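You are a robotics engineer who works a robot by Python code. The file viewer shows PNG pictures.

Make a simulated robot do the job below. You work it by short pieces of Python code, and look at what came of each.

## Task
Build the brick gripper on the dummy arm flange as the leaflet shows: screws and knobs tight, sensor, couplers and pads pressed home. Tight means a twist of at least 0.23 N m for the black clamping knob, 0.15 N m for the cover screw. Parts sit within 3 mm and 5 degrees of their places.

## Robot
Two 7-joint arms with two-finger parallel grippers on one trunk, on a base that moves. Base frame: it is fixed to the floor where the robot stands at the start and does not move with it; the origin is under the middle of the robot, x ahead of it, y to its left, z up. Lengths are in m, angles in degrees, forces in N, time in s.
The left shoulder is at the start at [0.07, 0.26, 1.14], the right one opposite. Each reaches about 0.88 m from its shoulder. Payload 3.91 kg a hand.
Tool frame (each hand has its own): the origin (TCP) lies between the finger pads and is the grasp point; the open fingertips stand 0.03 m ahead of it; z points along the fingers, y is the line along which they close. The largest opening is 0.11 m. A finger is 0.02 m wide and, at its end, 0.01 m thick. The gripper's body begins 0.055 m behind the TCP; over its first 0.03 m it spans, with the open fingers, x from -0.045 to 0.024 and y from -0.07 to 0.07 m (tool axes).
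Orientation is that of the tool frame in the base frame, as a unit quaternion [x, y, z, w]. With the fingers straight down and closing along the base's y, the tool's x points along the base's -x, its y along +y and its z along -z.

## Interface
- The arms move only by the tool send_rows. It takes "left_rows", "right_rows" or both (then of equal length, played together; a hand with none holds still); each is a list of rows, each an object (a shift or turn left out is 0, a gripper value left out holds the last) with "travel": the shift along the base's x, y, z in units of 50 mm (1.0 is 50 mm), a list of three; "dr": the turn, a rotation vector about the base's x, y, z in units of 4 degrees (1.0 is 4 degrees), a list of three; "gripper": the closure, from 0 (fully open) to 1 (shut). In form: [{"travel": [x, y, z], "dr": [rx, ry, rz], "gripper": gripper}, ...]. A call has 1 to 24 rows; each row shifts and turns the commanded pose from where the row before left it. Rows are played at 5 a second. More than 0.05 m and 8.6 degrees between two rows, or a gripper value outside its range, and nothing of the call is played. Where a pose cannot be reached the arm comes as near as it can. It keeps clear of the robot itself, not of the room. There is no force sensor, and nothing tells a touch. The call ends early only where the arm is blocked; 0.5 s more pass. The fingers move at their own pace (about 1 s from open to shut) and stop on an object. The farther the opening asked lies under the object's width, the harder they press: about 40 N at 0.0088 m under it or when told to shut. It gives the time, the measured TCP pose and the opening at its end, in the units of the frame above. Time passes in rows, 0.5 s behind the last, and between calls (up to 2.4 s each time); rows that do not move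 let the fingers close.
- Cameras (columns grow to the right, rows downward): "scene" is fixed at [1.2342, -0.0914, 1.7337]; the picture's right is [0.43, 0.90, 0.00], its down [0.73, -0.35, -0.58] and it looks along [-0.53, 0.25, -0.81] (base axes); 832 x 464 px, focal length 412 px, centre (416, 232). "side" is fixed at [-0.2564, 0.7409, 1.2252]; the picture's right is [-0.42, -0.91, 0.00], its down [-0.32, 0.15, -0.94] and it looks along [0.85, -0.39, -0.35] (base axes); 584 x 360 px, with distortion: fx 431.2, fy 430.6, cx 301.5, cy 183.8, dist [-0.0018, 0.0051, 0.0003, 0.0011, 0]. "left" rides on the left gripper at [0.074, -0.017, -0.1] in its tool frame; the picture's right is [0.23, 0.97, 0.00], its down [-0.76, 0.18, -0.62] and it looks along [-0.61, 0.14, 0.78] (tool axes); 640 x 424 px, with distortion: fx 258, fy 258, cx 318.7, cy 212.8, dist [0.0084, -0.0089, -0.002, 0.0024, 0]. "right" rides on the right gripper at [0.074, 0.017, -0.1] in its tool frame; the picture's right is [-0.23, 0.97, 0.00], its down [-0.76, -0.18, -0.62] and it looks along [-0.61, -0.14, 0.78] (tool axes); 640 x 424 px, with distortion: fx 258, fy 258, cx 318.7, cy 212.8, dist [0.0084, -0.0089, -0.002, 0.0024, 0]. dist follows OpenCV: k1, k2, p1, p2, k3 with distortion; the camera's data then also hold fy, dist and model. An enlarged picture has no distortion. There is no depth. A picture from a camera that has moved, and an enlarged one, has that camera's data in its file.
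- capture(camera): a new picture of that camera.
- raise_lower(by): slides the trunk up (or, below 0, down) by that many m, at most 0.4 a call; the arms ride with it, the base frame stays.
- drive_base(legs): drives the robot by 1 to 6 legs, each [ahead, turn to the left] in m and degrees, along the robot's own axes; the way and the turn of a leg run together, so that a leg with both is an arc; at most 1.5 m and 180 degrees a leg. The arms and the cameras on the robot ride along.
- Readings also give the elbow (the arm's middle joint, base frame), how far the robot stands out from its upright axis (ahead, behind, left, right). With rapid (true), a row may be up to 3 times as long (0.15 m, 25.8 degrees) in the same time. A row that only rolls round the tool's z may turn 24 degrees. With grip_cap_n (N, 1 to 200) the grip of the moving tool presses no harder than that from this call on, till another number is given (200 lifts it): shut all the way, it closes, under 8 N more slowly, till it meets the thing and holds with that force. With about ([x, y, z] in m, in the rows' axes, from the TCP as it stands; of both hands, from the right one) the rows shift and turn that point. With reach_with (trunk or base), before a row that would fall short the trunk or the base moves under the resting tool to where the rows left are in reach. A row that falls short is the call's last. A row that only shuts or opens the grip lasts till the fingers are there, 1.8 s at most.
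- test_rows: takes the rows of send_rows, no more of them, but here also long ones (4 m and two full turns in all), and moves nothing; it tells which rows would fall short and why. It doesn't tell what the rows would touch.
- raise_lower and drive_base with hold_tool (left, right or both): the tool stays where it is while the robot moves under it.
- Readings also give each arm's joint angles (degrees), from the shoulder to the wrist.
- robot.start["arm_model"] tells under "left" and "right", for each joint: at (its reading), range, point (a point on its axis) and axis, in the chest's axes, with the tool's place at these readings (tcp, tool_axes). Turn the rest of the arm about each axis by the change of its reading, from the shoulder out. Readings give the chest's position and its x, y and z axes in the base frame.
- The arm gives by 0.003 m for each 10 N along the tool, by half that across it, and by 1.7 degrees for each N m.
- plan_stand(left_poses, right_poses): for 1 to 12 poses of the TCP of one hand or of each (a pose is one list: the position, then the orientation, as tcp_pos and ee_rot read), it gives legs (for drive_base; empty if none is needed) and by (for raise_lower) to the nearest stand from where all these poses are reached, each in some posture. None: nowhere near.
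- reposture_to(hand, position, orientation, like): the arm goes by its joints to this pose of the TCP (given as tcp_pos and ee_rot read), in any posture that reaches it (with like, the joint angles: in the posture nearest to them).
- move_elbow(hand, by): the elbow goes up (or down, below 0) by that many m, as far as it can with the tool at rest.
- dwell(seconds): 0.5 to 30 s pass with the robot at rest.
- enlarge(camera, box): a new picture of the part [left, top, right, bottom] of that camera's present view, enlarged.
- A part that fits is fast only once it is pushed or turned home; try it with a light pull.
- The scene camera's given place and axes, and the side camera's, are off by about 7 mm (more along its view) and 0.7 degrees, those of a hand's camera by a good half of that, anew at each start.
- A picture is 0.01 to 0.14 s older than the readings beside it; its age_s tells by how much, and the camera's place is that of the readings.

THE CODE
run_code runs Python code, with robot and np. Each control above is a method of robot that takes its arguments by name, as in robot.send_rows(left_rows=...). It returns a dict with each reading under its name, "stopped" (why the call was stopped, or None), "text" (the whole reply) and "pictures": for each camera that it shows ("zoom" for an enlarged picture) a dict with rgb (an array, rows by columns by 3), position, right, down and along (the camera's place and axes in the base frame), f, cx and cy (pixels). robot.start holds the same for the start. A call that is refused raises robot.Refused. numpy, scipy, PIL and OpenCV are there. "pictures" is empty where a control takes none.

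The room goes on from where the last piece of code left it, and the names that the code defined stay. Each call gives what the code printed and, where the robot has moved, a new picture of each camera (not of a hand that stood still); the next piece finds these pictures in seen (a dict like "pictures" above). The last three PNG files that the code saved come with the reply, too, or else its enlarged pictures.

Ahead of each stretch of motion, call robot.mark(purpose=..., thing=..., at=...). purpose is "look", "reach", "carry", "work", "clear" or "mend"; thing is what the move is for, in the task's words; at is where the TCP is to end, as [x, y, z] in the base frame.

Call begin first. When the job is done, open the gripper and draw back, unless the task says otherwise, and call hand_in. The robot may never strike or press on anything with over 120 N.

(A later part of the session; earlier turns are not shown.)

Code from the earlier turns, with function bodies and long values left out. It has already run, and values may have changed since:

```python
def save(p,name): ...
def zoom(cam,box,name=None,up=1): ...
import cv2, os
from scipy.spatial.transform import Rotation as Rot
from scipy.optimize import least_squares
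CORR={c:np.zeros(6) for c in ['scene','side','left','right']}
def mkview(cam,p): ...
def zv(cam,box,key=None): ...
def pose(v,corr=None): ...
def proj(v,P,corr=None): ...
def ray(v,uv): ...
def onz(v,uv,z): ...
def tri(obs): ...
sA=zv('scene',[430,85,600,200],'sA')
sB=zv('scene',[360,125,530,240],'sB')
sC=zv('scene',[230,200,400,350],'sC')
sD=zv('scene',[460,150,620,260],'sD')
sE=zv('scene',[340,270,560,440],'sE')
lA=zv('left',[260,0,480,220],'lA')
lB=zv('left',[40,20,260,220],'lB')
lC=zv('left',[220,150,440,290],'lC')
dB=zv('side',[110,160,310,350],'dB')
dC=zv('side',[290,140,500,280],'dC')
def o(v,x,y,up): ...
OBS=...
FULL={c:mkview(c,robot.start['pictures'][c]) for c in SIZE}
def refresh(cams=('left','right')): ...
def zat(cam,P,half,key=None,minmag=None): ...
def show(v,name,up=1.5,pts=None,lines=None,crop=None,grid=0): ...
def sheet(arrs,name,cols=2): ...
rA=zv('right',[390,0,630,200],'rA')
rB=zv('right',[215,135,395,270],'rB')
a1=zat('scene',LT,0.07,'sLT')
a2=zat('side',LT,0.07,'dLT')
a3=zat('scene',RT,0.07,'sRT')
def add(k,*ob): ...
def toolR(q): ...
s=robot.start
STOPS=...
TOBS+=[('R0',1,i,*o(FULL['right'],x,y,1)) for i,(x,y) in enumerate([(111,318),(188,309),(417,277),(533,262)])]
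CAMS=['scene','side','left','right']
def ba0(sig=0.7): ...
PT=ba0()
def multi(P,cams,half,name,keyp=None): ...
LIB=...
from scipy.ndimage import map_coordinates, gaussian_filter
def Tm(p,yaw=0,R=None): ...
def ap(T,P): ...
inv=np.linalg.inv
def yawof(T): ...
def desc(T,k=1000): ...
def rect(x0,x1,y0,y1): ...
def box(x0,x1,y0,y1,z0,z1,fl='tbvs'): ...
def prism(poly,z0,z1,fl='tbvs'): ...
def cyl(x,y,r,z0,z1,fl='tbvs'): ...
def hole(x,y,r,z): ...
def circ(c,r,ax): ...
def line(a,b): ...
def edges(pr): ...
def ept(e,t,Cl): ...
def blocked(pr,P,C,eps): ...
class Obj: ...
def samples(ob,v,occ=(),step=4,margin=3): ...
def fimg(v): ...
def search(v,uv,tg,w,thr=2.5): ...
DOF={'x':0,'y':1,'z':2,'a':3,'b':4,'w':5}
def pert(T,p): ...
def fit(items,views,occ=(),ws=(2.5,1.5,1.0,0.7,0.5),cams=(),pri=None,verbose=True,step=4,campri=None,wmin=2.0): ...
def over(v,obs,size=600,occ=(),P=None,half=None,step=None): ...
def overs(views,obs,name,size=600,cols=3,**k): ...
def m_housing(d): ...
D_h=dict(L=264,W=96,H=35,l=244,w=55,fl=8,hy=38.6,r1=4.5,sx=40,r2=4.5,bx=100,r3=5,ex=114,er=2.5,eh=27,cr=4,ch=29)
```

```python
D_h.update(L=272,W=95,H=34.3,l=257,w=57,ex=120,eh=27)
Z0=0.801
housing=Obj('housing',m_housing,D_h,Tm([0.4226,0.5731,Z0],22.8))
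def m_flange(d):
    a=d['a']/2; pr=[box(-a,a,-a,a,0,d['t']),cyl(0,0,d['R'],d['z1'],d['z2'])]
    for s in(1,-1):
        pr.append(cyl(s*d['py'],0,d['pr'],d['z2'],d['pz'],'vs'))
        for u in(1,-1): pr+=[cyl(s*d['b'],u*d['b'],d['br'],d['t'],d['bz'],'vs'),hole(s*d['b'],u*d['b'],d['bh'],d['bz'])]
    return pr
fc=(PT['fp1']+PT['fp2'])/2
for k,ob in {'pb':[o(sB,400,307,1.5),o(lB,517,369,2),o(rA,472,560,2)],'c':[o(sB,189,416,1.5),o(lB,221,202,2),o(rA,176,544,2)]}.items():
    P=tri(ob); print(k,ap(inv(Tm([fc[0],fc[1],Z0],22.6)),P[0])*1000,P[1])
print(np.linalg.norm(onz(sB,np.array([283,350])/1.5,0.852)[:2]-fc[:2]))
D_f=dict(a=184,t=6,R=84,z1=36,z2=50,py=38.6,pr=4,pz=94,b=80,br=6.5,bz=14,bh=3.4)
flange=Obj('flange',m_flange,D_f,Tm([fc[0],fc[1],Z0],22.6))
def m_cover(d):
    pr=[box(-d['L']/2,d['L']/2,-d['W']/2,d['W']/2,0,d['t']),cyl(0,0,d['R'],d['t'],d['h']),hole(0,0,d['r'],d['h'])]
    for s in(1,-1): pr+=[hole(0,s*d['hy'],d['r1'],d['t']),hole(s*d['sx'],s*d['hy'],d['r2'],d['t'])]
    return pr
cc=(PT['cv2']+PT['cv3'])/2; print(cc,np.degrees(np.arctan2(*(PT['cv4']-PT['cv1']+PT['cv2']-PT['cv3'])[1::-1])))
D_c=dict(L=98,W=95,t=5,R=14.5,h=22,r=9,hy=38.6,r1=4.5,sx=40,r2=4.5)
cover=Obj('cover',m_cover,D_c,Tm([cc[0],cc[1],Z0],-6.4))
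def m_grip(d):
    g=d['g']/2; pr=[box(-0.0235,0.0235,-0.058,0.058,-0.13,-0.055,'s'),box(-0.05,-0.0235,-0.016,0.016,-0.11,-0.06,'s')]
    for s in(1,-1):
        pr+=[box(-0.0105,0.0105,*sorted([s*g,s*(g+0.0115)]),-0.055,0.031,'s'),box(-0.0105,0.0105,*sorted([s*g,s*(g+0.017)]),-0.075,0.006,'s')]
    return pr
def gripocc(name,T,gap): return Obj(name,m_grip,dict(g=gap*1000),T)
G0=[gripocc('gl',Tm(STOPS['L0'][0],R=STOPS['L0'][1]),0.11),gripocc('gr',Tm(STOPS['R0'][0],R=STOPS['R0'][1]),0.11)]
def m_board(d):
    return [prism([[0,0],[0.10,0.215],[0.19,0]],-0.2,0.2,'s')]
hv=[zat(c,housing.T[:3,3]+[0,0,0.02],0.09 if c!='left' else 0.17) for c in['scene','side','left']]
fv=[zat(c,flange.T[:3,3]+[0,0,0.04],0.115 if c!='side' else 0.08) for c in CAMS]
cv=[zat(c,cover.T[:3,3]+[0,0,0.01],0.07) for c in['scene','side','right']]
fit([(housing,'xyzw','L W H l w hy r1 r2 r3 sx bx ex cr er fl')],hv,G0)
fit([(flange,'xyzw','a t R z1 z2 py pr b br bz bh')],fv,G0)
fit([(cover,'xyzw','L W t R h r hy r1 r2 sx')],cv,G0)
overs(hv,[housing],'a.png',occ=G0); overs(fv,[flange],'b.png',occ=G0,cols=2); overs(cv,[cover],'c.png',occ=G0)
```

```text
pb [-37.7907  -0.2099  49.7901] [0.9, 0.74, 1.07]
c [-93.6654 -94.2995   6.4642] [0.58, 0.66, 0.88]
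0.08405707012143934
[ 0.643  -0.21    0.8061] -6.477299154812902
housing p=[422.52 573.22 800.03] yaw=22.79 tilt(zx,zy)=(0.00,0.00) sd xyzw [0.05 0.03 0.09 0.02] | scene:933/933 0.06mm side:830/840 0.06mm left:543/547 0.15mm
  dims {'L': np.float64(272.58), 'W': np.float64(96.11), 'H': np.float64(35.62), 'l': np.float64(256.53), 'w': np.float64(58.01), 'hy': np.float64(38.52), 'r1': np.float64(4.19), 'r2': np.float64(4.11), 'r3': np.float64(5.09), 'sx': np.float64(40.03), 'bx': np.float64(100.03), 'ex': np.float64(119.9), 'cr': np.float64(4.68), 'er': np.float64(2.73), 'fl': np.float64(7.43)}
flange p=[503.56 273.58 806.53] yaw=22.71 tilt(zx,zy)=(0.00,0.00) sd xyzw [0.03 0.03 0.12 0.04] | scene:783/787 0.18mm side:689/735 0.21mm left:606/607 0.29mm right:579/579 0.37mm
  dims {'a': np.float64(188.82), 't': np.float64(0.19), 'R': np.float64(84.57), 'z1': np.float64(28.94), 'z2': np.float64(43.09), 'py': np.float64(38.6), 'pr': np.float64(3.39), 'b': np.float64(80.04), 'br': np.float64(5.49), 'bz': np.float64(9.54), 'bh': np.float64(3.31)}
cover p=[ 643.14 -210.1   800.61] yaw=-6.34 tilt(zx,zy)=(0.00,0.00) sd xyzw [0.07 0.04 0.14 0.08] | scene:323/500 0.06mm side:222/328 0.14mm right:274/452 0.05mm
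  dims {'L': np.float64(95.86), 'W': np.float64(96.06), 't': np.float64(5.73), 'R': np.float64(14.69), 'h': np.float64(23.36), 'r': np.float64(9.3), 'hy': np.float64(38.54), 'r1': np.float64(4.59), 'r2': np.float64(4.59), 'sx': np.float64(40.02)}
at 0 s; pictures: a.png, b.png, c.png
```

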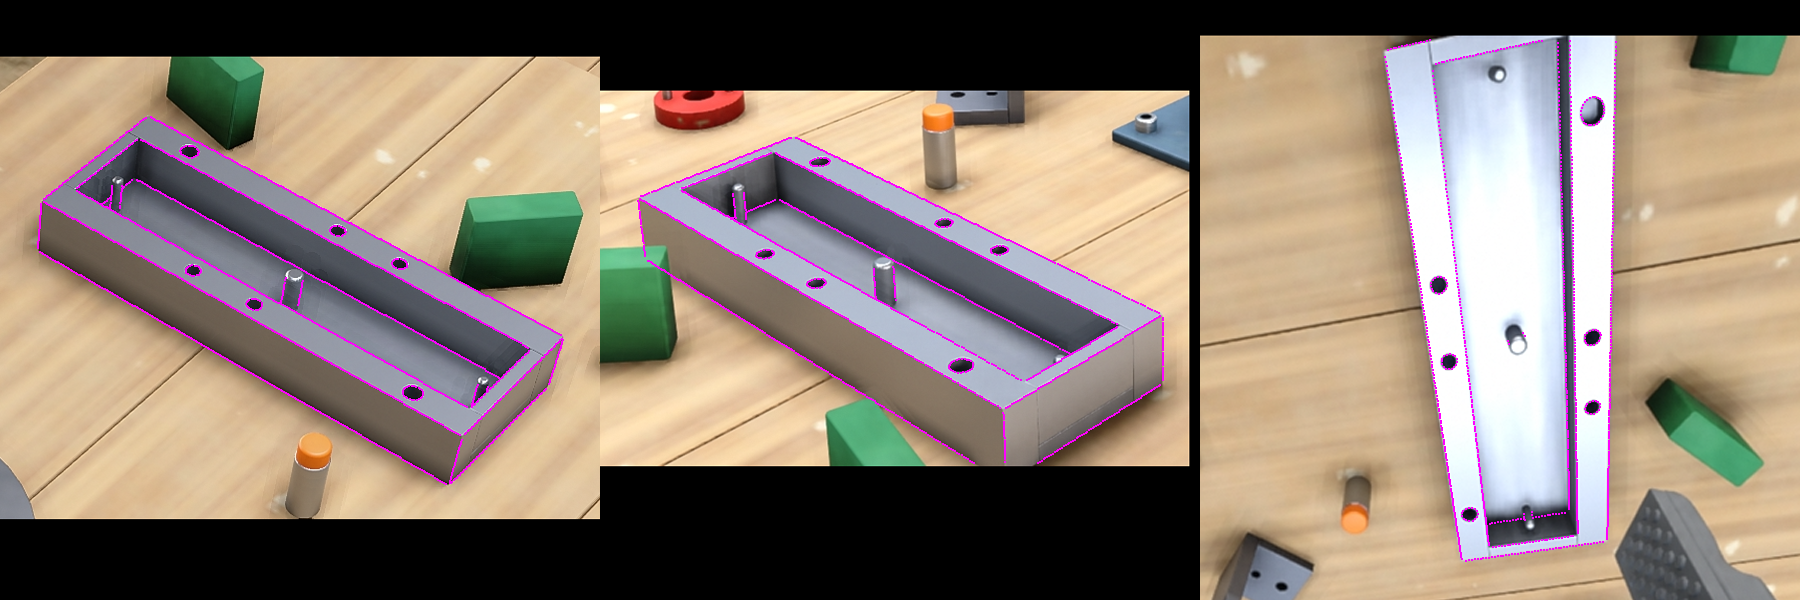

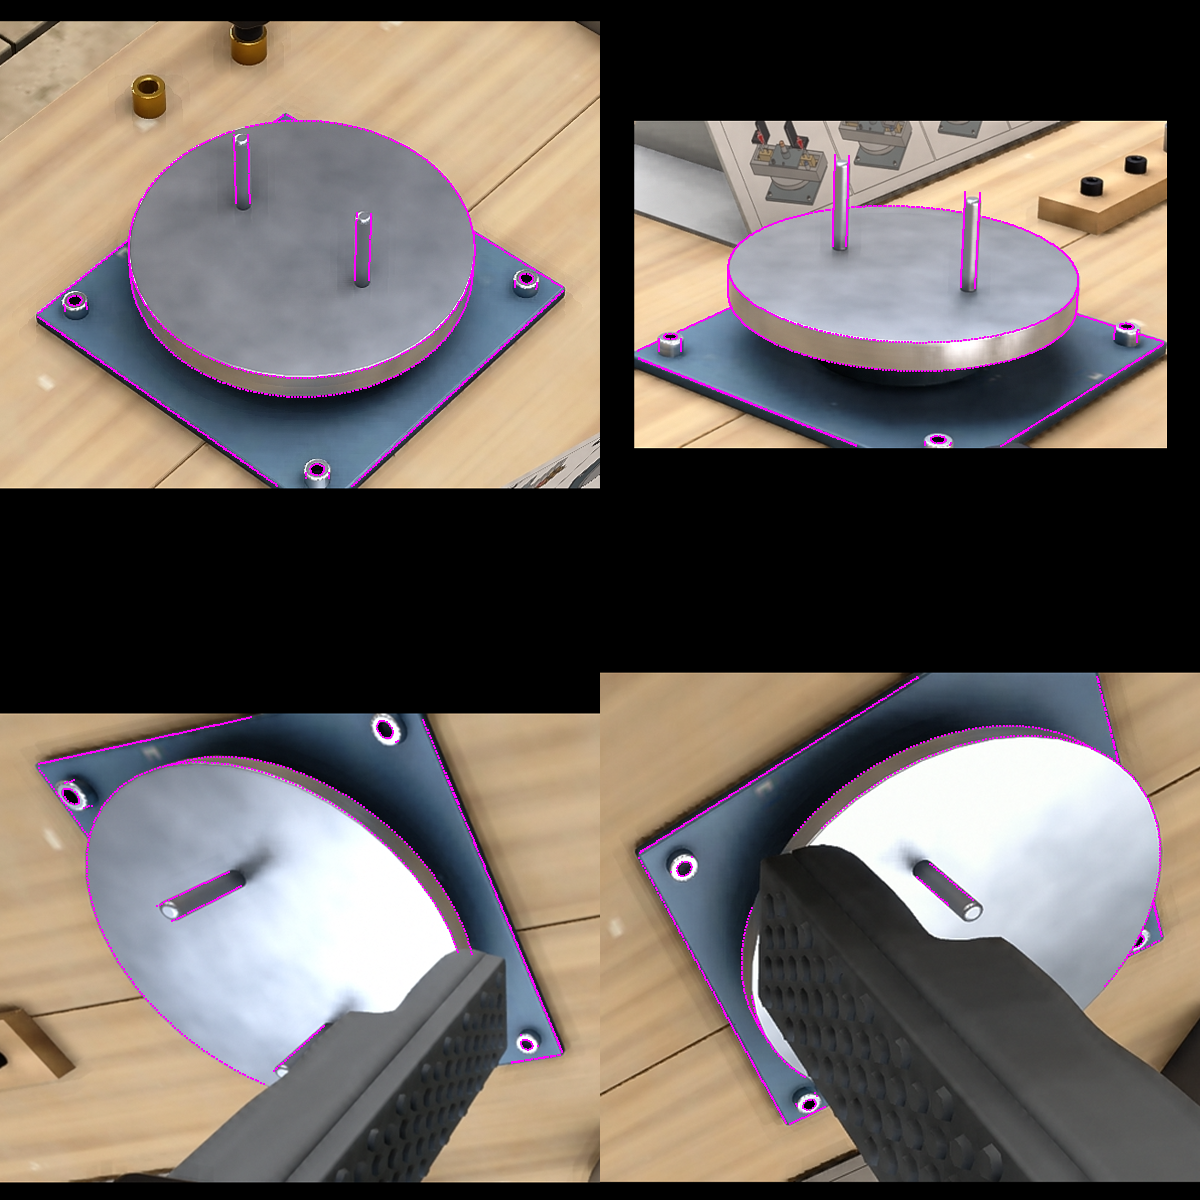

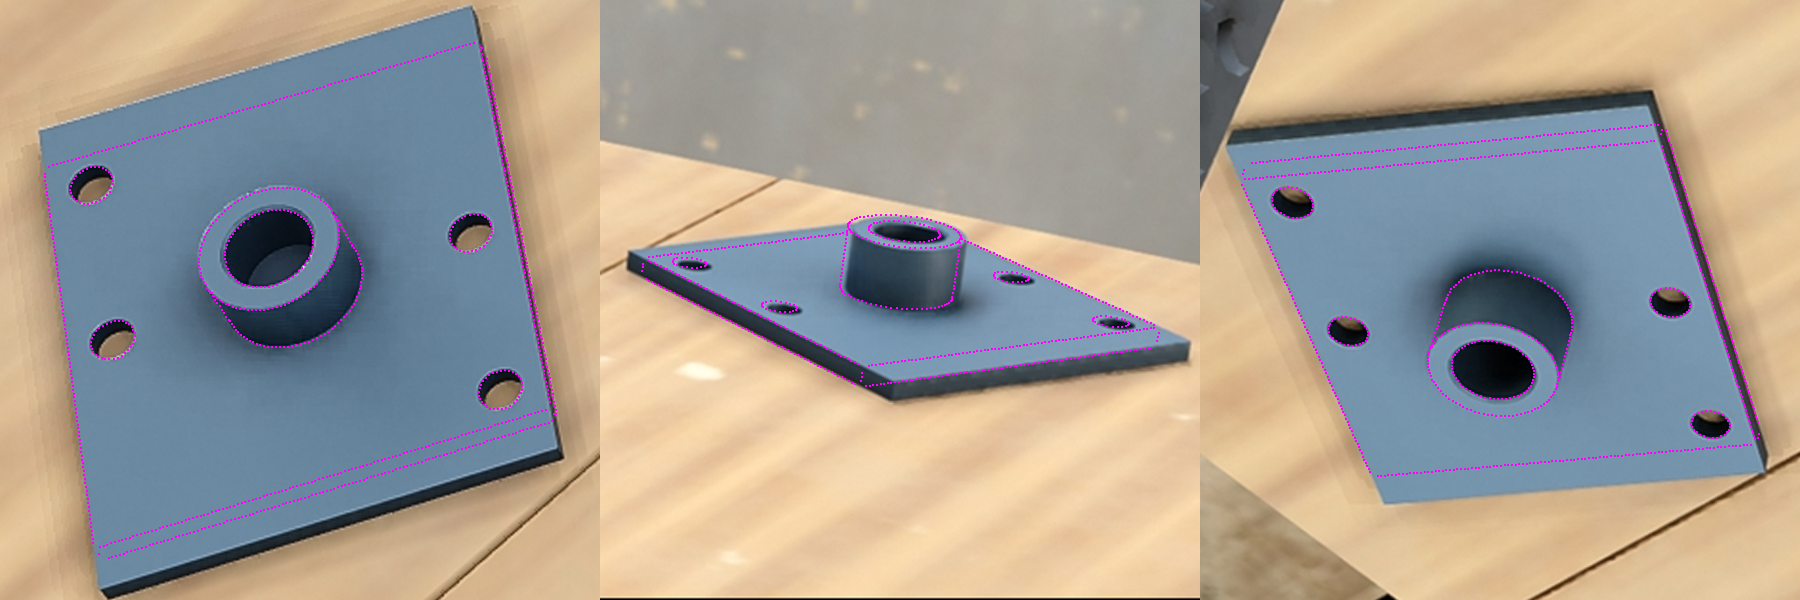

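```python
Z0=0.8002
D_f.update(a=190,t=8,z1=35.5,z2=49.6,pz=95,bz=16); flange.T[2,3]=Z0
D_c.update(L=112); 
fit([(flange,'xyw','a t R z1 z2 py pr b br bz bh')],fv,G0)
fit([(cover,'xyzw','L W t R h r hy r1 r2 sx')],cv,G0)
def m_tube(d): return [cyl(0,0,d['R'],0,d['h']),hole(0,0,d['r'],d['h'])]
def P0(k,z=None): return np.r_[PT[k][:2],Z0 if z is None else z]
bush=Obj('bush',m_tube,dict(R=9,r=5.3,h=16),Tm(P0('bush')))
D_sl=dict(R=7,r=3.4,h=20)
sleeve1=Obj('sleeve1',m_tube,D_sl,Tm(P0('sleeve1'))); sleeve2=Obj('sleeve2',m_tube,D_sl,Tm(P0('sleeve2')))
def m_crank(d): return [cyl(0,0,d['R'],0,d['h']),hole(0,0,d['r'],d['h'])]+[cyl(0,s*d['py'],d['pr'],d['h'],d['ph'],'tvs') for s in(1,-1)]
c=(PT['cr1']+PT['cr2'])/2; dd=PT['cr2']-PT['cr1']
crank=Obj('crank',m_crank,dict(R=26,h=10,r=9.8,py=18.7,pr=3,ph=22),Tm([c[0],c[1],Z0],np.degrees(np.arctan2(dd[1],dd[0]))-90))
def m_sensor(d): return [cyl(0,0,d['R'],0,d['h1'],'bvs'),cyl(0,0,d['r'],d['h1'],d['h'],'tbvs')]
sensor=Obj('sensor',m_sensor,dict(R=8.5,r=8.2,h1=35,h=44),Tm(P0('sensor')))
def m_pad(d): return [box(-d['t']/2,d['t']/2,-d['w']/2,d['w']/2,0,d['h'])]
D_p=dict(t=18,w=56,h=46)
def ang(v,a,b,z,up=1.5): d=onz(v,np.array(b)/up,z)-onz(v,np.array(a)/up,z); return np.degrees(np.arctan2(d[1],d[0])),np.linalg.norm(d)
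print(ang(sA,(354,76),(418,128),0.846),ang(sA,(649,270),(766,262),0.846))
pad1=Obj('pad1',m_pad,D_p,Tm(np.r_[onz(sA,np.array([398,100])/1.5,0.846)[:2],Z0],ang(sA,(354,76),(418,128),0.846)[0]-90))
pad2=Obj('pad2',m_pad,D_p,Tm(np.r_[onz(sA,np.array([706,257])/1.5,0.846)[:2],Z0],ang(sA,(649,270),(766,262),0.846)[0]-90))
SV={}
def sviews(ob,cams,half=0.04,dz=0.015): SV[ob.name]=[zat(c,ob.T[:3,3]+[0,0,dz],half) for c in cams]; return SV[ob.name]
arr=[]
for ob,cams,dn,dof in[(bush,['scene','side','right'],'R r h','xy'),(sleeve1,['scene','side'],'R r h','xy'),(sleeve2,['scene','side'],'R r h','xy'),(crank,CAMS,'R r h py pr ph','xyw'),(sensor,CAMS,'R r h h1','xy'),(pad2,['scene','side','left'],'t w h','xyw'),(pad1,['scene','side'],'t w h','xyw')]:
    vs=sviews(ob,cams); fit([(ob,dof,dn)],vs,G0+[housing]+([pad2] if ob is sleeve1 else [])); arr+=[over(v,[ob],360,occ=G0) for v in vs]
sheet(arr,'a.png',5)
# slider and finger corner points
for k,ob in {'stud':OBS['studA'],'tp':[o(sA,967,503,1.5),o(lC,1004,620,2)],'lp':[o(sA,955,582,1.5),o(lC,910,611,2)]}.items(): print(k,tri(ob))
for n_,uv,z in[('b1',(853,527),.81),('b2',(943,619),.81),('b3',(1036,582),.81),('t1',(899,483),.838),('t2',(957,542),.838),('t3',(999,522),.838)]: print(n_,onz(sA,np.array(uv)/1.5,z))
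```

```text
flange p=[503.57 273.52 800.2 ] yaw=22.75 tilt(zx,zy)=(0.00,0.00) sd xyw [0.03 0.03 0.04] | scene:778/782 0.24mm side:693/712 0.23mm left:597/598 0.25mm right:580/580 0.28mm
  dims {'a': np.float64(189.3), 't': np.float64(6.9), 'R': np.float64(84.57), 'z1': np.float64(35.23), 'z2': np.float64(49.44), 'py': np.float64(38.58), 'pr': np.float64(3.42), 'b': np.float64(80.07), 'br': np.float64(5.77), 'bz': np.float64(15.77), 'bh': np.float64(3.27)}
cover p=[ 643.19 -210.12  800.76] yaw=-6.35 tilt(zx,zy)=(0.00,0.00) sd xyzw [0.04 0.04 0.1  0.05] | scene:529/529 0.06mm side:227/350 0.20mm right:458/477 0.06mm
  dims {'L': np.float64(115.66), 'W': np.float64(96.1), 't': np.float64(5.52), 'R': np.float64(14.67), 'h': np.float64(23.21), 'r': np.float64(9.3), 'hy': np.float64(38.55), 'r1': np.float64(4.61), 'r2': np.float64(4.6), 'sx': np.float64(40.02)}
(np.float64(8.664078708559929), np.float64(0.056831800635533336)) (np.float64(69.72350567442253), np.float64(0.06367496335125958))
bush p=[338.32 263.71 800.2 ] yaw=0.00 tilt(zx,zy)=(0.00,0.00) sd xy [0.05 0.07] | scene:53/53 0.18mm side:46/87 0.39mm right:139/139 0.07mm
  dims {'R': np.float64(8.65), 'r': np.float64(6.01), 'h': np.float64(15.94)}
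sleeve1 p=[530.97 711.19 800.2 ] yaw=0.00 tilt(zx,zy)=(0.00,0.00) sd xy [0.21 0.13] | scene:41/41 0.19mm side:42/50 0.12mm
  dims {'R': np.float64(6.98), 'r': np.float64(3.12), 'h': np.float64(18.86)}
sleeve2 p=[794.52 550.23 800.2 ] yaw=0.00 tilt(zx,zy)=(0.00,0.00) sd xy [0.19 0.21] | scene:49/49 0.20mm side:46/51 0.63mm
  dims {'R': np.float64(6.94), 'r': np.float64(3.2), 'h': np.float64(18.69)}
crank p=[702.85 610.74 800.2 ] yaw=-5.69 tilt(zx,zy)=(0.00,0.00) sd xyw [0.06 0.06 0.36] | scene:166/167 0.14mm side:107/179 0.53mm left:218/218 0.40mm right:257/258 0.11mm
  dims {'R': np.float64(26.82), 'r': np.float64(9.44), 'h': np.float64(11.56), 'py': np.float64(18.47), 'pr': np.float64(2.95), 'ph': np.float64(23.09)}
sensor p=[546.65 505.56 800.2 ] yaw=0.00 tilt(zx,zy)=(0.00,0.00) sd xy [0.06 0.05] | scene:68/68 0.16mm side:92/104 0.48mm left:114/122 0.14mm right:138/148 0.07mm
  dims {'R': np.float64(8.89), 'r': np.float64(8.37), 'h': np.float64(44.94), 'h1': np.float64(36.18)}
pad2 p=[444.78 700.86 800.2 ] yaw=-21.55 tilt(zx,zy)=(0.00,0.00) sd xyw [0.18 0.12 0.31] | scene:82/121 0.19mm side:70/252 0.14mm left:102/254 0.15mm
  dims {'t': np.float64(19.83), 'w': np.float64(55.45), 'h': np.float64(45.81)}
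pad1 p=[258.71 621.31 800.2 ] yaw=-83.37 tilt(zx,zy)=(0.00,0.00) sd xyw [0.12 0.04 0.1 ] | scene:114/114 0.23mm side:266/266 0.05mm
  dims {'t': np.float64(19.47), 'w': np.float64(58.82), 'h': np.float64(49.06)}
stud (array([0.6301, 0.7121, 0.8591]), [0.08, 0.26, 0.19])
tp (array([0.6513, 0.7123, 0.8462]), [0.42, 0.42])
lp (array([0.6771, 0.693 , 0.8232]), [0.08, 0.08])
b1 [0.616  0.6813 0.81  ]
b2 [0.6863 0.6832 0.81  ]
b3 [0.6868 0.7404 0.81  ]
t1 [0.6201 0.6973 0.838 ]
t2 [0.6652 0.6978 0.838 ]
t3 [0.6635 0.725  0.838 ]
at 0 s; pictures: a.png
```

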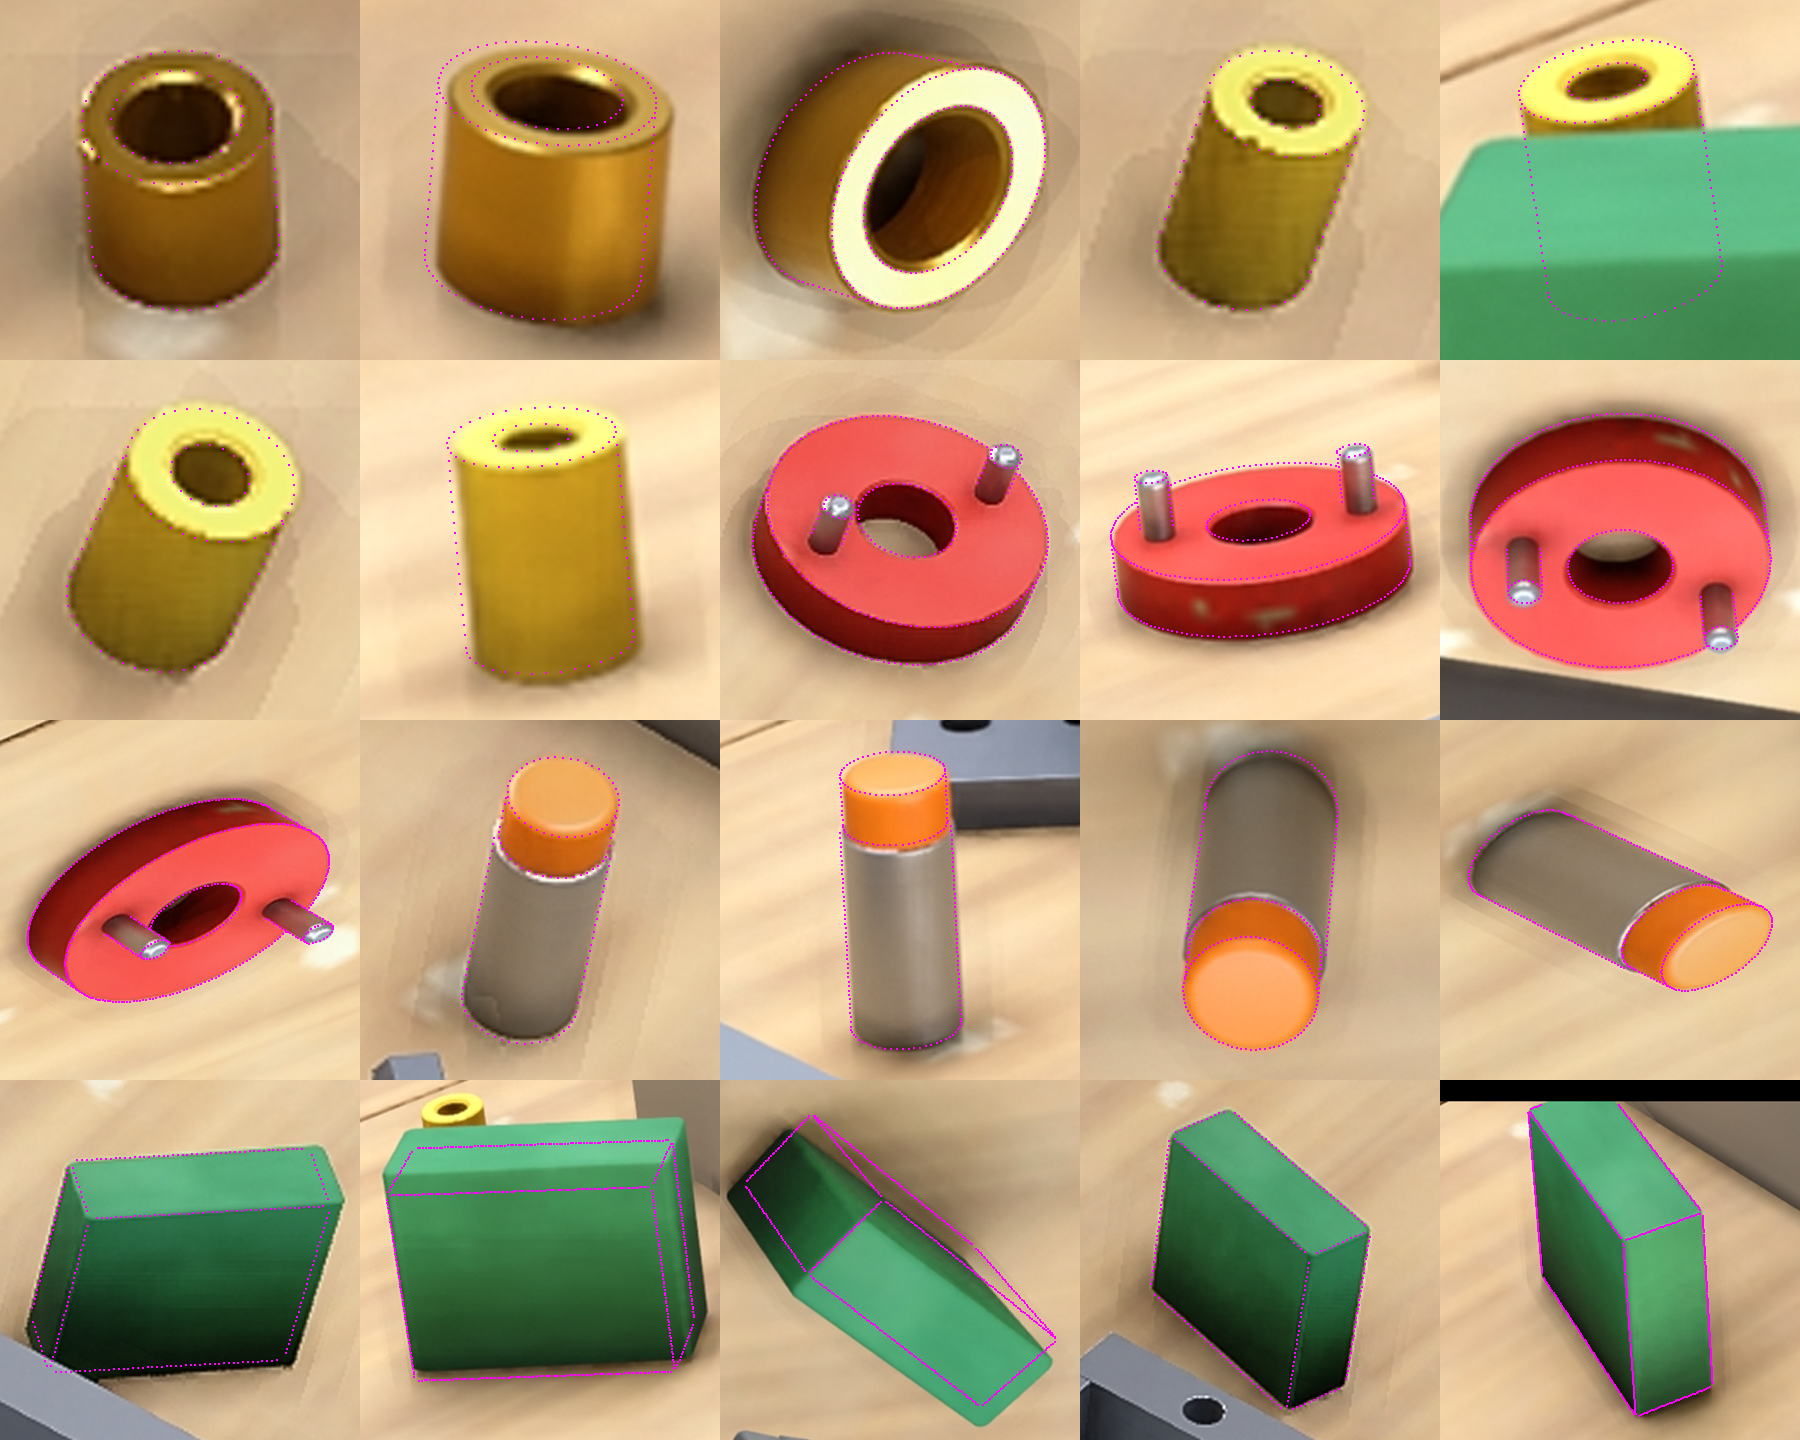

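```python
pad2.T=Tm([0.4495,0.6985,Z0],-20.5); fit([(pad2,'xyw','')],SV['pad2'],G0+[housing],ws=(4,3,2,1,0.6))
# slider frame: origin under the stud, +x from the link pin end to the stud end (outwards)
def m_slider(d): return [box(d['x0'],d['x1'],-d['W']/2,d['W']/2,0,d['t']),box(d['u0'],d['u1'],-d['w']/2,d['w']/2,d['t'],d['h']),cyl(0,0,d['sr'],d['h'],d['sh'],'tvs'),cyl(d['px'],0,d['pr'],d['h'],d['ph'],'vs'),cyl(d['lx'],d['ly'],d['pr'],d['t'],d['lh'],'vs')]
D_s=dict(x0=-56,x1=14,W=57,t=11,u0=-34,u1=10,w=28,h=38,sr=4.5,sh=59,px=-21,pr=3,ph=46,lx=-47,ly=18.5,lh=23)
sliderA=Obj('sliderA',m_slider,D_s,Tm(P0('studA'),181))
dB_=onz(sD,np.array([517,506])/1.5,0.846)-PT['studB']; print(np.degrees(np.arctan2(-dB_[1],-dB_[0])))
sliderB=Obj('sliderB',m_slider,D_s,Tm(P0('studB'),np.degrees(np.arctan2(-dB_[1],-dB_[0]))))
sviews(sliderA,['scene','side','left'],0.05,0.025); sviews(sliderB,['scene','side'],0.05,0.025)
fit([(sliderA,'xyw',' '.join(k for k in D_s if k not in('ph','lh')))],SV['sliderA'],G0,ws=(3,2,1.5,1,.7,.5))
fit([(sliderB,'xyw','')],SV['sliderB'],G0,ws=(3,2,1.5,1,.7,.5))
arr=[over(v,[ob],450,occ=G0) for ob in(sliderA,sliderB,pad2) for v in SV[ob.name]]
sheet(arr,'a.png',4)
for n_,uv,z in[('hA',(735,288),.808),('hB',(746,255),.808),('f1',(688,292),.808),('f2',(770,321),.808),('u1',(731,166),.875),('u2',(813,196),.875),('l1',(930,73),.806),('l2',(913,139),.806)]: PT[n_]=onz(sE,np.array(uv)/1.5,z); print(n_,PT[n_])
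for k,ob in {'hA':[o(lC,290,395,2),o(dB,386,100,1)],'hB':[o(lC,232,367,2),o(dB,369,102,1)],'ut':[o(lC,182,428,2),o(sD,302,278,1.5)],'ut2':[o(lC,114,528,2),o(sD,281,195,1.5)]}.items(): print(k,tri(ob))
multi(PT['fing1']+[0,0.01,-0.035],['scene','side','left'],0.055,'b.png','f1')
multi((PT['scr1']+PT['cp2'])/2,['scene','side','right'],0.09,'c.png','blk')
```

```text
pad2 p=[448.24 699.22 800.2 ] yaw=-20.29 tilt(zx,zy)=(0.00,0.00) sd xyw [0.04 0.05 0.09] | scene:122/124 0.15mm side:242/269 0.20mm left:238/269 0.06mm
66.30636161836055
sliderA p=[630.85 712.84 800.2 ] yaw=179.42 tilt(zx,zy)=(0.00,0.00) sd xyw [0.14 0.05 0.1 ] | scene:255/258 0.17mm side:285/316 0.20mm left:368/378 0.10mm
  dims {'x0': np.float64(-56.57), 'x1': np.float64(15.84), 'W': np.float64(55.51), 't': np.float64(11.5), 'u0': np.float64(-33.04), 'u1': np.float64(12.48), 'w': np.float64(27.31), 'h': np.float64(37.94), 'sr': np.float64(3.96), 'sh': np.float64(58.72), 'px': np.float64(-21.14), 'pr': np.float64(2.91), 'lx': np.float64(-46.69), 'ly': np.float64(19.1)}
sliderB p=[787.14 470.96 800.2 ] yaw=63.84 tilt(zx,zy)=(0.00,0.00) sd xyw [0.09 0.08 0.2 ] | scene:290/293 0.19mm side:255/274 0.48mm
hA [0.9752 0.1966 0.808 ]
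hB [0.9611 0.2124 0.808 ]
f1 [0.9656 0.1714 0.808 ]
f2 [1.0004 0.2044 0.808 ]
u1 [0.9328 0.2102 0.875 ]
u2 [0.9676 0.2413 0.875 ]
l1 [0.9091 0.376  0.806 ]
l2 [0.9416 0.3412 0.806 ]
hA (array([0.6248, 0.4571, 0.818 ]), [9.83, 9.83])
hB (array([0.644 , 0.4531, 0.8013]), [10.19, 10.19])
ut (array([0.6294, 0.4368, 0.8453]), [0.73, 0.73])
ut2 (array([0.6208, 0.4262, 0.8974]), [2.15, 2.15])
at 0 s; pictures: a.png, b.png, c.png
```

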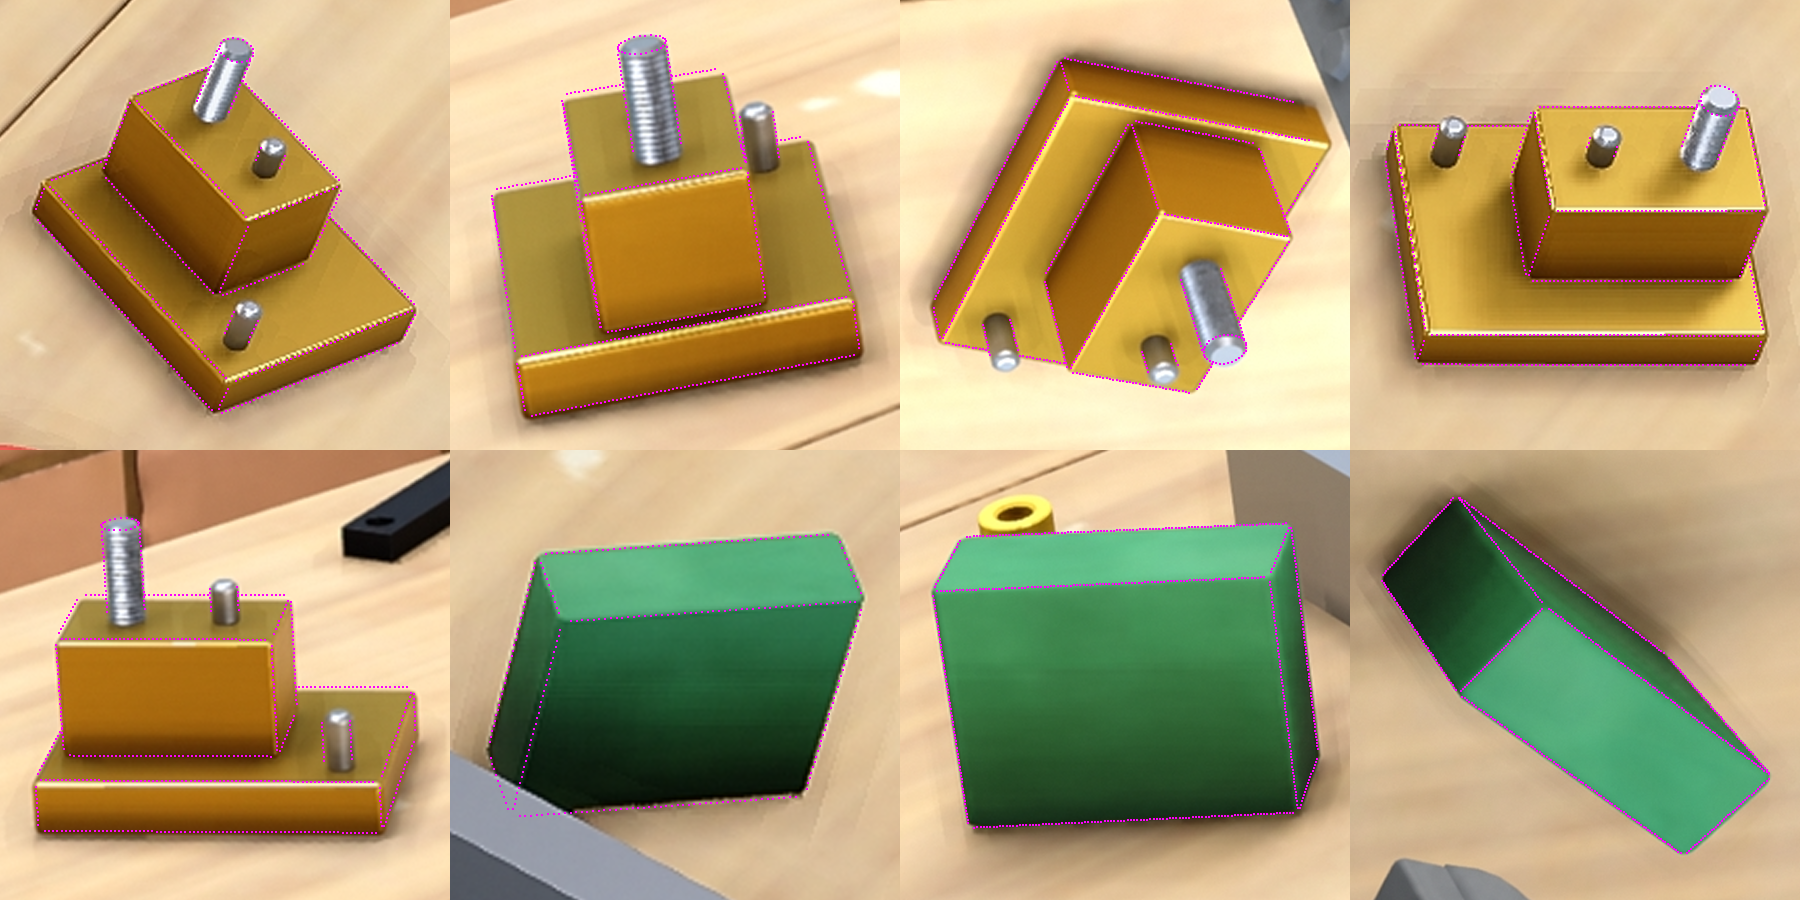

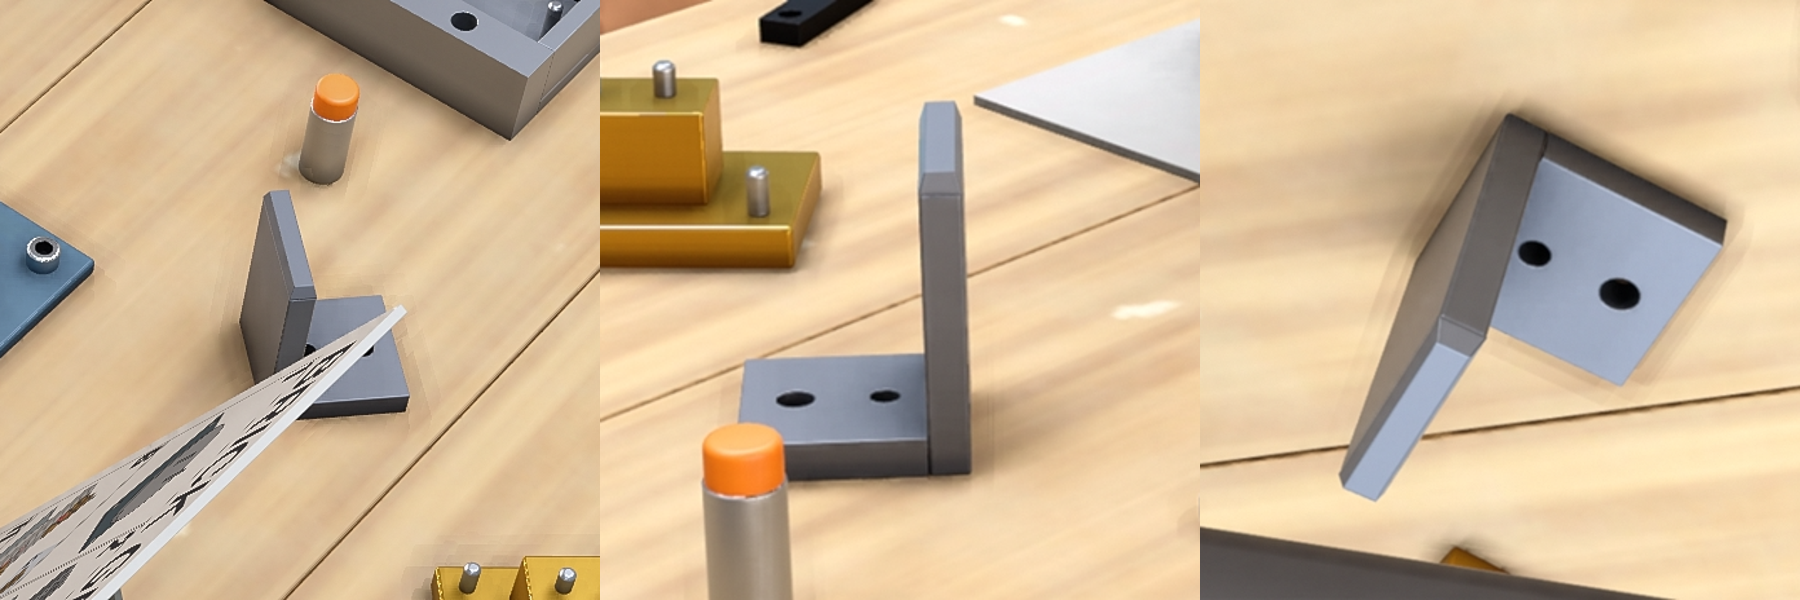

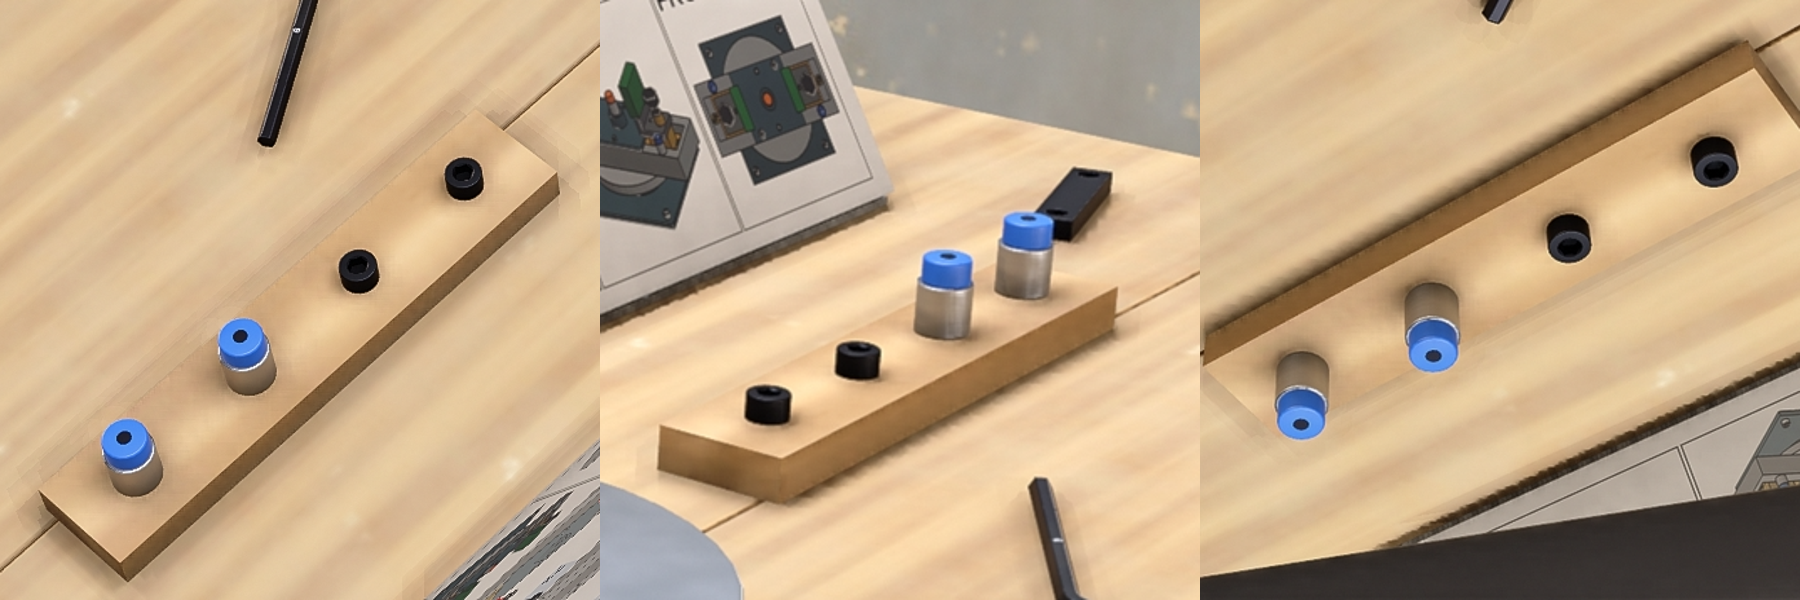

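```python
def m_fing(d): return [box(d['x0'],d['x1'],-d['W']/2,d['W']/2,0,d['t']),box(d['x0']-d['b'],d['x0'],-d['W']/2,d['W']/2,0,d['h']-0.004,'bvs'),box(d['x0']-d['b']+0.001,d['x0']-0.001,-d['W']/2+0.001,d['W']/2-0.001,d['h']-0.004,d['h'],'ts'),hole(0,0,d['r1'],d['t']),hole(d['px'],0,d['r2'],d['t'])]
D_g=dict(x0=-32,x1=12,W=48,t=9,b=10,h=76,r1=4.5,r2=3.6,px=-21)
A_=tri([o(lC,290,395,2),o(dB,369,102,1)]); B_=tri([o(lC,232,367,2),o(dB,386,100,1)]); print(A_,B_)
yw=lambda d:np.degrees(np.arctan2(d[1],d[0]))
fing1=Obj('fing1',m_fing,D_g,Tm(np.r_[A_[0][:2],Z0],yw(A_[0]-B_[0]))); fing2=Obj('fing2',m_fing,D_g,Tm(P0('hA'),yw(PT['hA']-PT['hB'])))
sviews(fing1,['side','left','right'],0.055,0.035); sviews(fing2,['scene'],0.055,0.035)
fit([(fing1,'xyw',' '.join(D_g))],SV['fing1'],G0+[sensor],ws=(4,3,2,1.5,1,.7,.5)); fit([(fing2,'xyw','')],SV['fing2'],ws=(4,3,2,1.5,1,.7,.5))
def m_link(d): return [box(-d['L']/2,d['L']/2,-d['W']/2,d['W']/2,0,d['t']),hole(d['p']/2,0,d['r'],d['t']),hole(-d['p']/2,0,d['r'],d['t'])]
D_l=dict(L=60,W=14,t=7,p=47.5,r=3.7)
a_=onz(sC,np.array([592,566])/1.5,0.807); b_=onz(sC,np.array([535,648])/1.5,0.807)
link1=Obj('link1',m_link,D_l,Tm(np.r_[((a_+b_)/2)[:2],Z0],yw(a_-b_))); link2=Obj('link2',m_link,D_l,Tm(np.r_[((PT['l1']+PT['l2'])/2)[:2],Z0],yw(PT['l1']-PT['l2'])))
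sviews(link1,['scene','side','right'],0.04,0.003); sviews(link2,['scene','side'],0.04,0.003)
fit([(link1,'xyw',' '.join(D_l)),(link2,'xyw','')],SV['link1']+SV['link2'],G0)
def hexp(af,a0=0): return [[af/np.sqrt(3)*np.cos(np.radians(a0+60*i)),af/np.sqrt(3)*np.sin(np.radians(a0+60*i))] for i in range(6)]
def m_knob(d): return [cyl(0,0,d['R'],0,d['h1']),cyl(0,0,d['r'],d['h1'],d['h2'],'vs'),prism(hexp(d['af'],0),d['h2'],d['h'])]
D_k=dict(R=9,h1=15,r=7,h2=31,af=24,h=45)
knob1=Obj('knob1',m_knob,D_k,Tm(P0('knob1'),-10)); knob2=Obj('knob2',m_knob,D_k,Tm(P0('knob2'),0))
sviews(knob1,['scene','side','right'],0.04,0.022); sviews(knob2,['scene'],0.04,0.022)
c_=onz(sB,np.array([412,67])/1.5,0.845)-PT['knob1']; knob1.T=Tm(P0('knob1'),yw(c_)); c_=onz(sE,np.array([322,608])/1.5,0.845)-PT['knob2']; knob2.T=Tm(P0('knob2'),yw(c_))
fit([(knob1,'xyw',' '.join(D_k))],SV['knob1'],G0); fit([(knob2,'xyw','')],SV['knob2'])
ZB=Z0+0.014
def m_coup(d): return [cyl(0,0,d['R'],0,d['h1'],'bvs'),cyl(0,0,d['r'],d['h1'],d['h']),hole(0,0,d['ri'],d['h'])]
D_cp=dict(R=8,h1=16,r=7.3,h=24,ri=2.4)
coup1=Obj('coup1',m_coup,D_cp,Tm(P0('cp1',ZB))); coup2=Obj('coup2',m_coup,D_cp,Tm(P0('cp2',ZB)))
def m_screw(d): return [cyl(0,0,d['R'],0,d['h'])]
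D_sc=dict(R=6.3,h=8)
scr1=Obj('scr1',m_screw,D_sc,Tm(P0('scr1',ZB))); scr2=Obj('scr2',m_screw,D_sc,Tm(P0('scr2',ZB)))
for ob in(coup1,coup2,scr1,scr2):
    sviews(ob,['scene','side','right'],0.03,0.01); fit([(ob,'xyz',' '.join(ob.d))],SV[ob.name],G0)
sheet([over(v,[ob],360,occ=G0) for ob in(fing1,fing2,link1,link2,knob1,knob2,coup1,scr1) for v in SV[ob.name]],'a.png',5)
v=zv('scene',[470,185,520,215]); show(v,'b.png',1)
print('board top', tri([o(sB,972,428,1.5),(FULL['side'],(277,93))]), tri([o(sE,245,264,1.5),(FULL['side'],(372,78))]))
print('key',[onz(sC,np.array(u)/1.5,0.803) for u in[(745,63),(795,70),(759,190)]])
```

```text
(array([0.6412, 0.4645, 0.8067]), [0.1, 0.1]) (array([0.6313, 0.4452, 0.8098]), [0.03, 0.03])
fing1 p=[638.33 464.91 800.2 ] yaw=69.78 tilt(zx,zy)=(0.00,0.00) sd xyw [0.12 0.16 0.09] | side:184/255 0.59mm left:363/367 0.07mm right:236/236 0.17mm
  dims {'x0': np.float64(-31.22), 'x1': np.float64(12.79), 'W': np.float64(50.11), 't': np.float64(10.05), 'b': np.float64(9.79), 'h': np.float64(75.37), 'r1': np.float64(4.5), 'r2': np.float64(3.49), 'px': np.float64(-21.03)}
fing2 p=[976.14 196.22 800.2 ] yaw=-48.63 tilt(zx,zy)=(0.00,0.00) sd xyw [0.09 0.08 0.22] | scene:268/268 0.20mm
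link1 p=[ 773.16 -163.29  800.2 ] yaw=127.52 tilt(zx,zy)=(0.00,0.00) sd xyw [0.11 0.1  0.21] | scene:159/159 0.10mm side:48/56 0.71mm right:4/4 0.63mm
link2 p=[926.09 358.42 800.2 ] yaw=132.79 tilt(zx,zy)=(0.00,0.00) sd xyw [0.12 0.14 0.23] | scene:133/133 0.10mm side:59/76 0.57mm
  dims {'L': np.float64(62.05), 'W': np.float64(13.97), 't': np.float64(6.49), 'p': np.float64(48.01), 'r': np.float64(3.68)}
knob1 p=[324.06 329.93 800.2 ] yaw=140.49 tilt(zx,zy)=(0.00,0.00) sd xyw [0.05 0.07 0.6 ] | scene:74/82 0.19mm side:89/177 0.25mm right:229/265 0.18mm
  dims {'R': np.float64(9.84), 'h1': np.float64(16.33), 'r': np.float64(6.62), 'h2': np.float64(30.45), 'af': np.float64(26.44), 'h': np.float64(45.97)}
knob2 p=[1028.65  -93.86  800.2 ] yaw=59.41 tilt(zx,zy)=(0.00,0.00) sd xyw [0.1  0.09 1.13] | scene:97/109 0.13mm
coup1 p=[665.52 -21.83 814.48] yaw=0.00 tilt(zx,zy)=(0.00,0.00) sd xyz [0.11 0.08 0.32] | scene:68/68 0.07mm side:38/57 0.39mm right:68/68 0.06mm
  dims {'R': np.float64(8.37), 'h1': np.float64(15.77), 'r': np.float64(7.15), 'h': np.float64(23.71), 'ri': np.float64(2.35)}
coup2 p=[684.81 -68.02 814.62] yaw=0.00 tilt(zx,zy)=(0.00,0.00) sd xyz [0.11 0.08 0.33] | scene:71/71 0.08mm side:36/56 0.51mm right:67/67 0.09mm
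  dims {'R': np.float64(8.38), 'h1': np.float64(15.59), 'r': np.float64(7.16), 'h': np.float64(23.66), 'ri': np.float64(2.27)}
scr1 p=[626.87  70.41 814.34] yaw=0.00 tilt(zx,zy)=(0.00,0.00) sd xyz [0.14 0.12 0.32] | scene:31/31 0.04mm side:21/27 0.43mm right:37/37 0.04mm
  dims {'R': np.float64(6.32), 'h': np.float64(7.84)}
scr2 p=[646.2   24.28 814.43] yaw=0.00 tilt(zx,zy)=(0.00,0.00) sd xyz [0.14 0.12 0.34] | scene:31/31 0.04mm side:22/29 0.32mm right:34/34 0.03mm
  dims {'R': np.float64(6.34), 'h': np.float64(7.82)}
board top (array([0.7931, 0.3317, 1.0627]), [1.42, 1.42]) (array([ 0.9468, -0.0604,  1.0642]), [2.18, 2.18])
key [array([0.478 , 0.0409, 0.803 ]), array([0.4967, 0.0668, 0.803 ]), array([0.5717, 0.0158, 0.803 ])]
at 0 s; pictures: a.png, b.png
```

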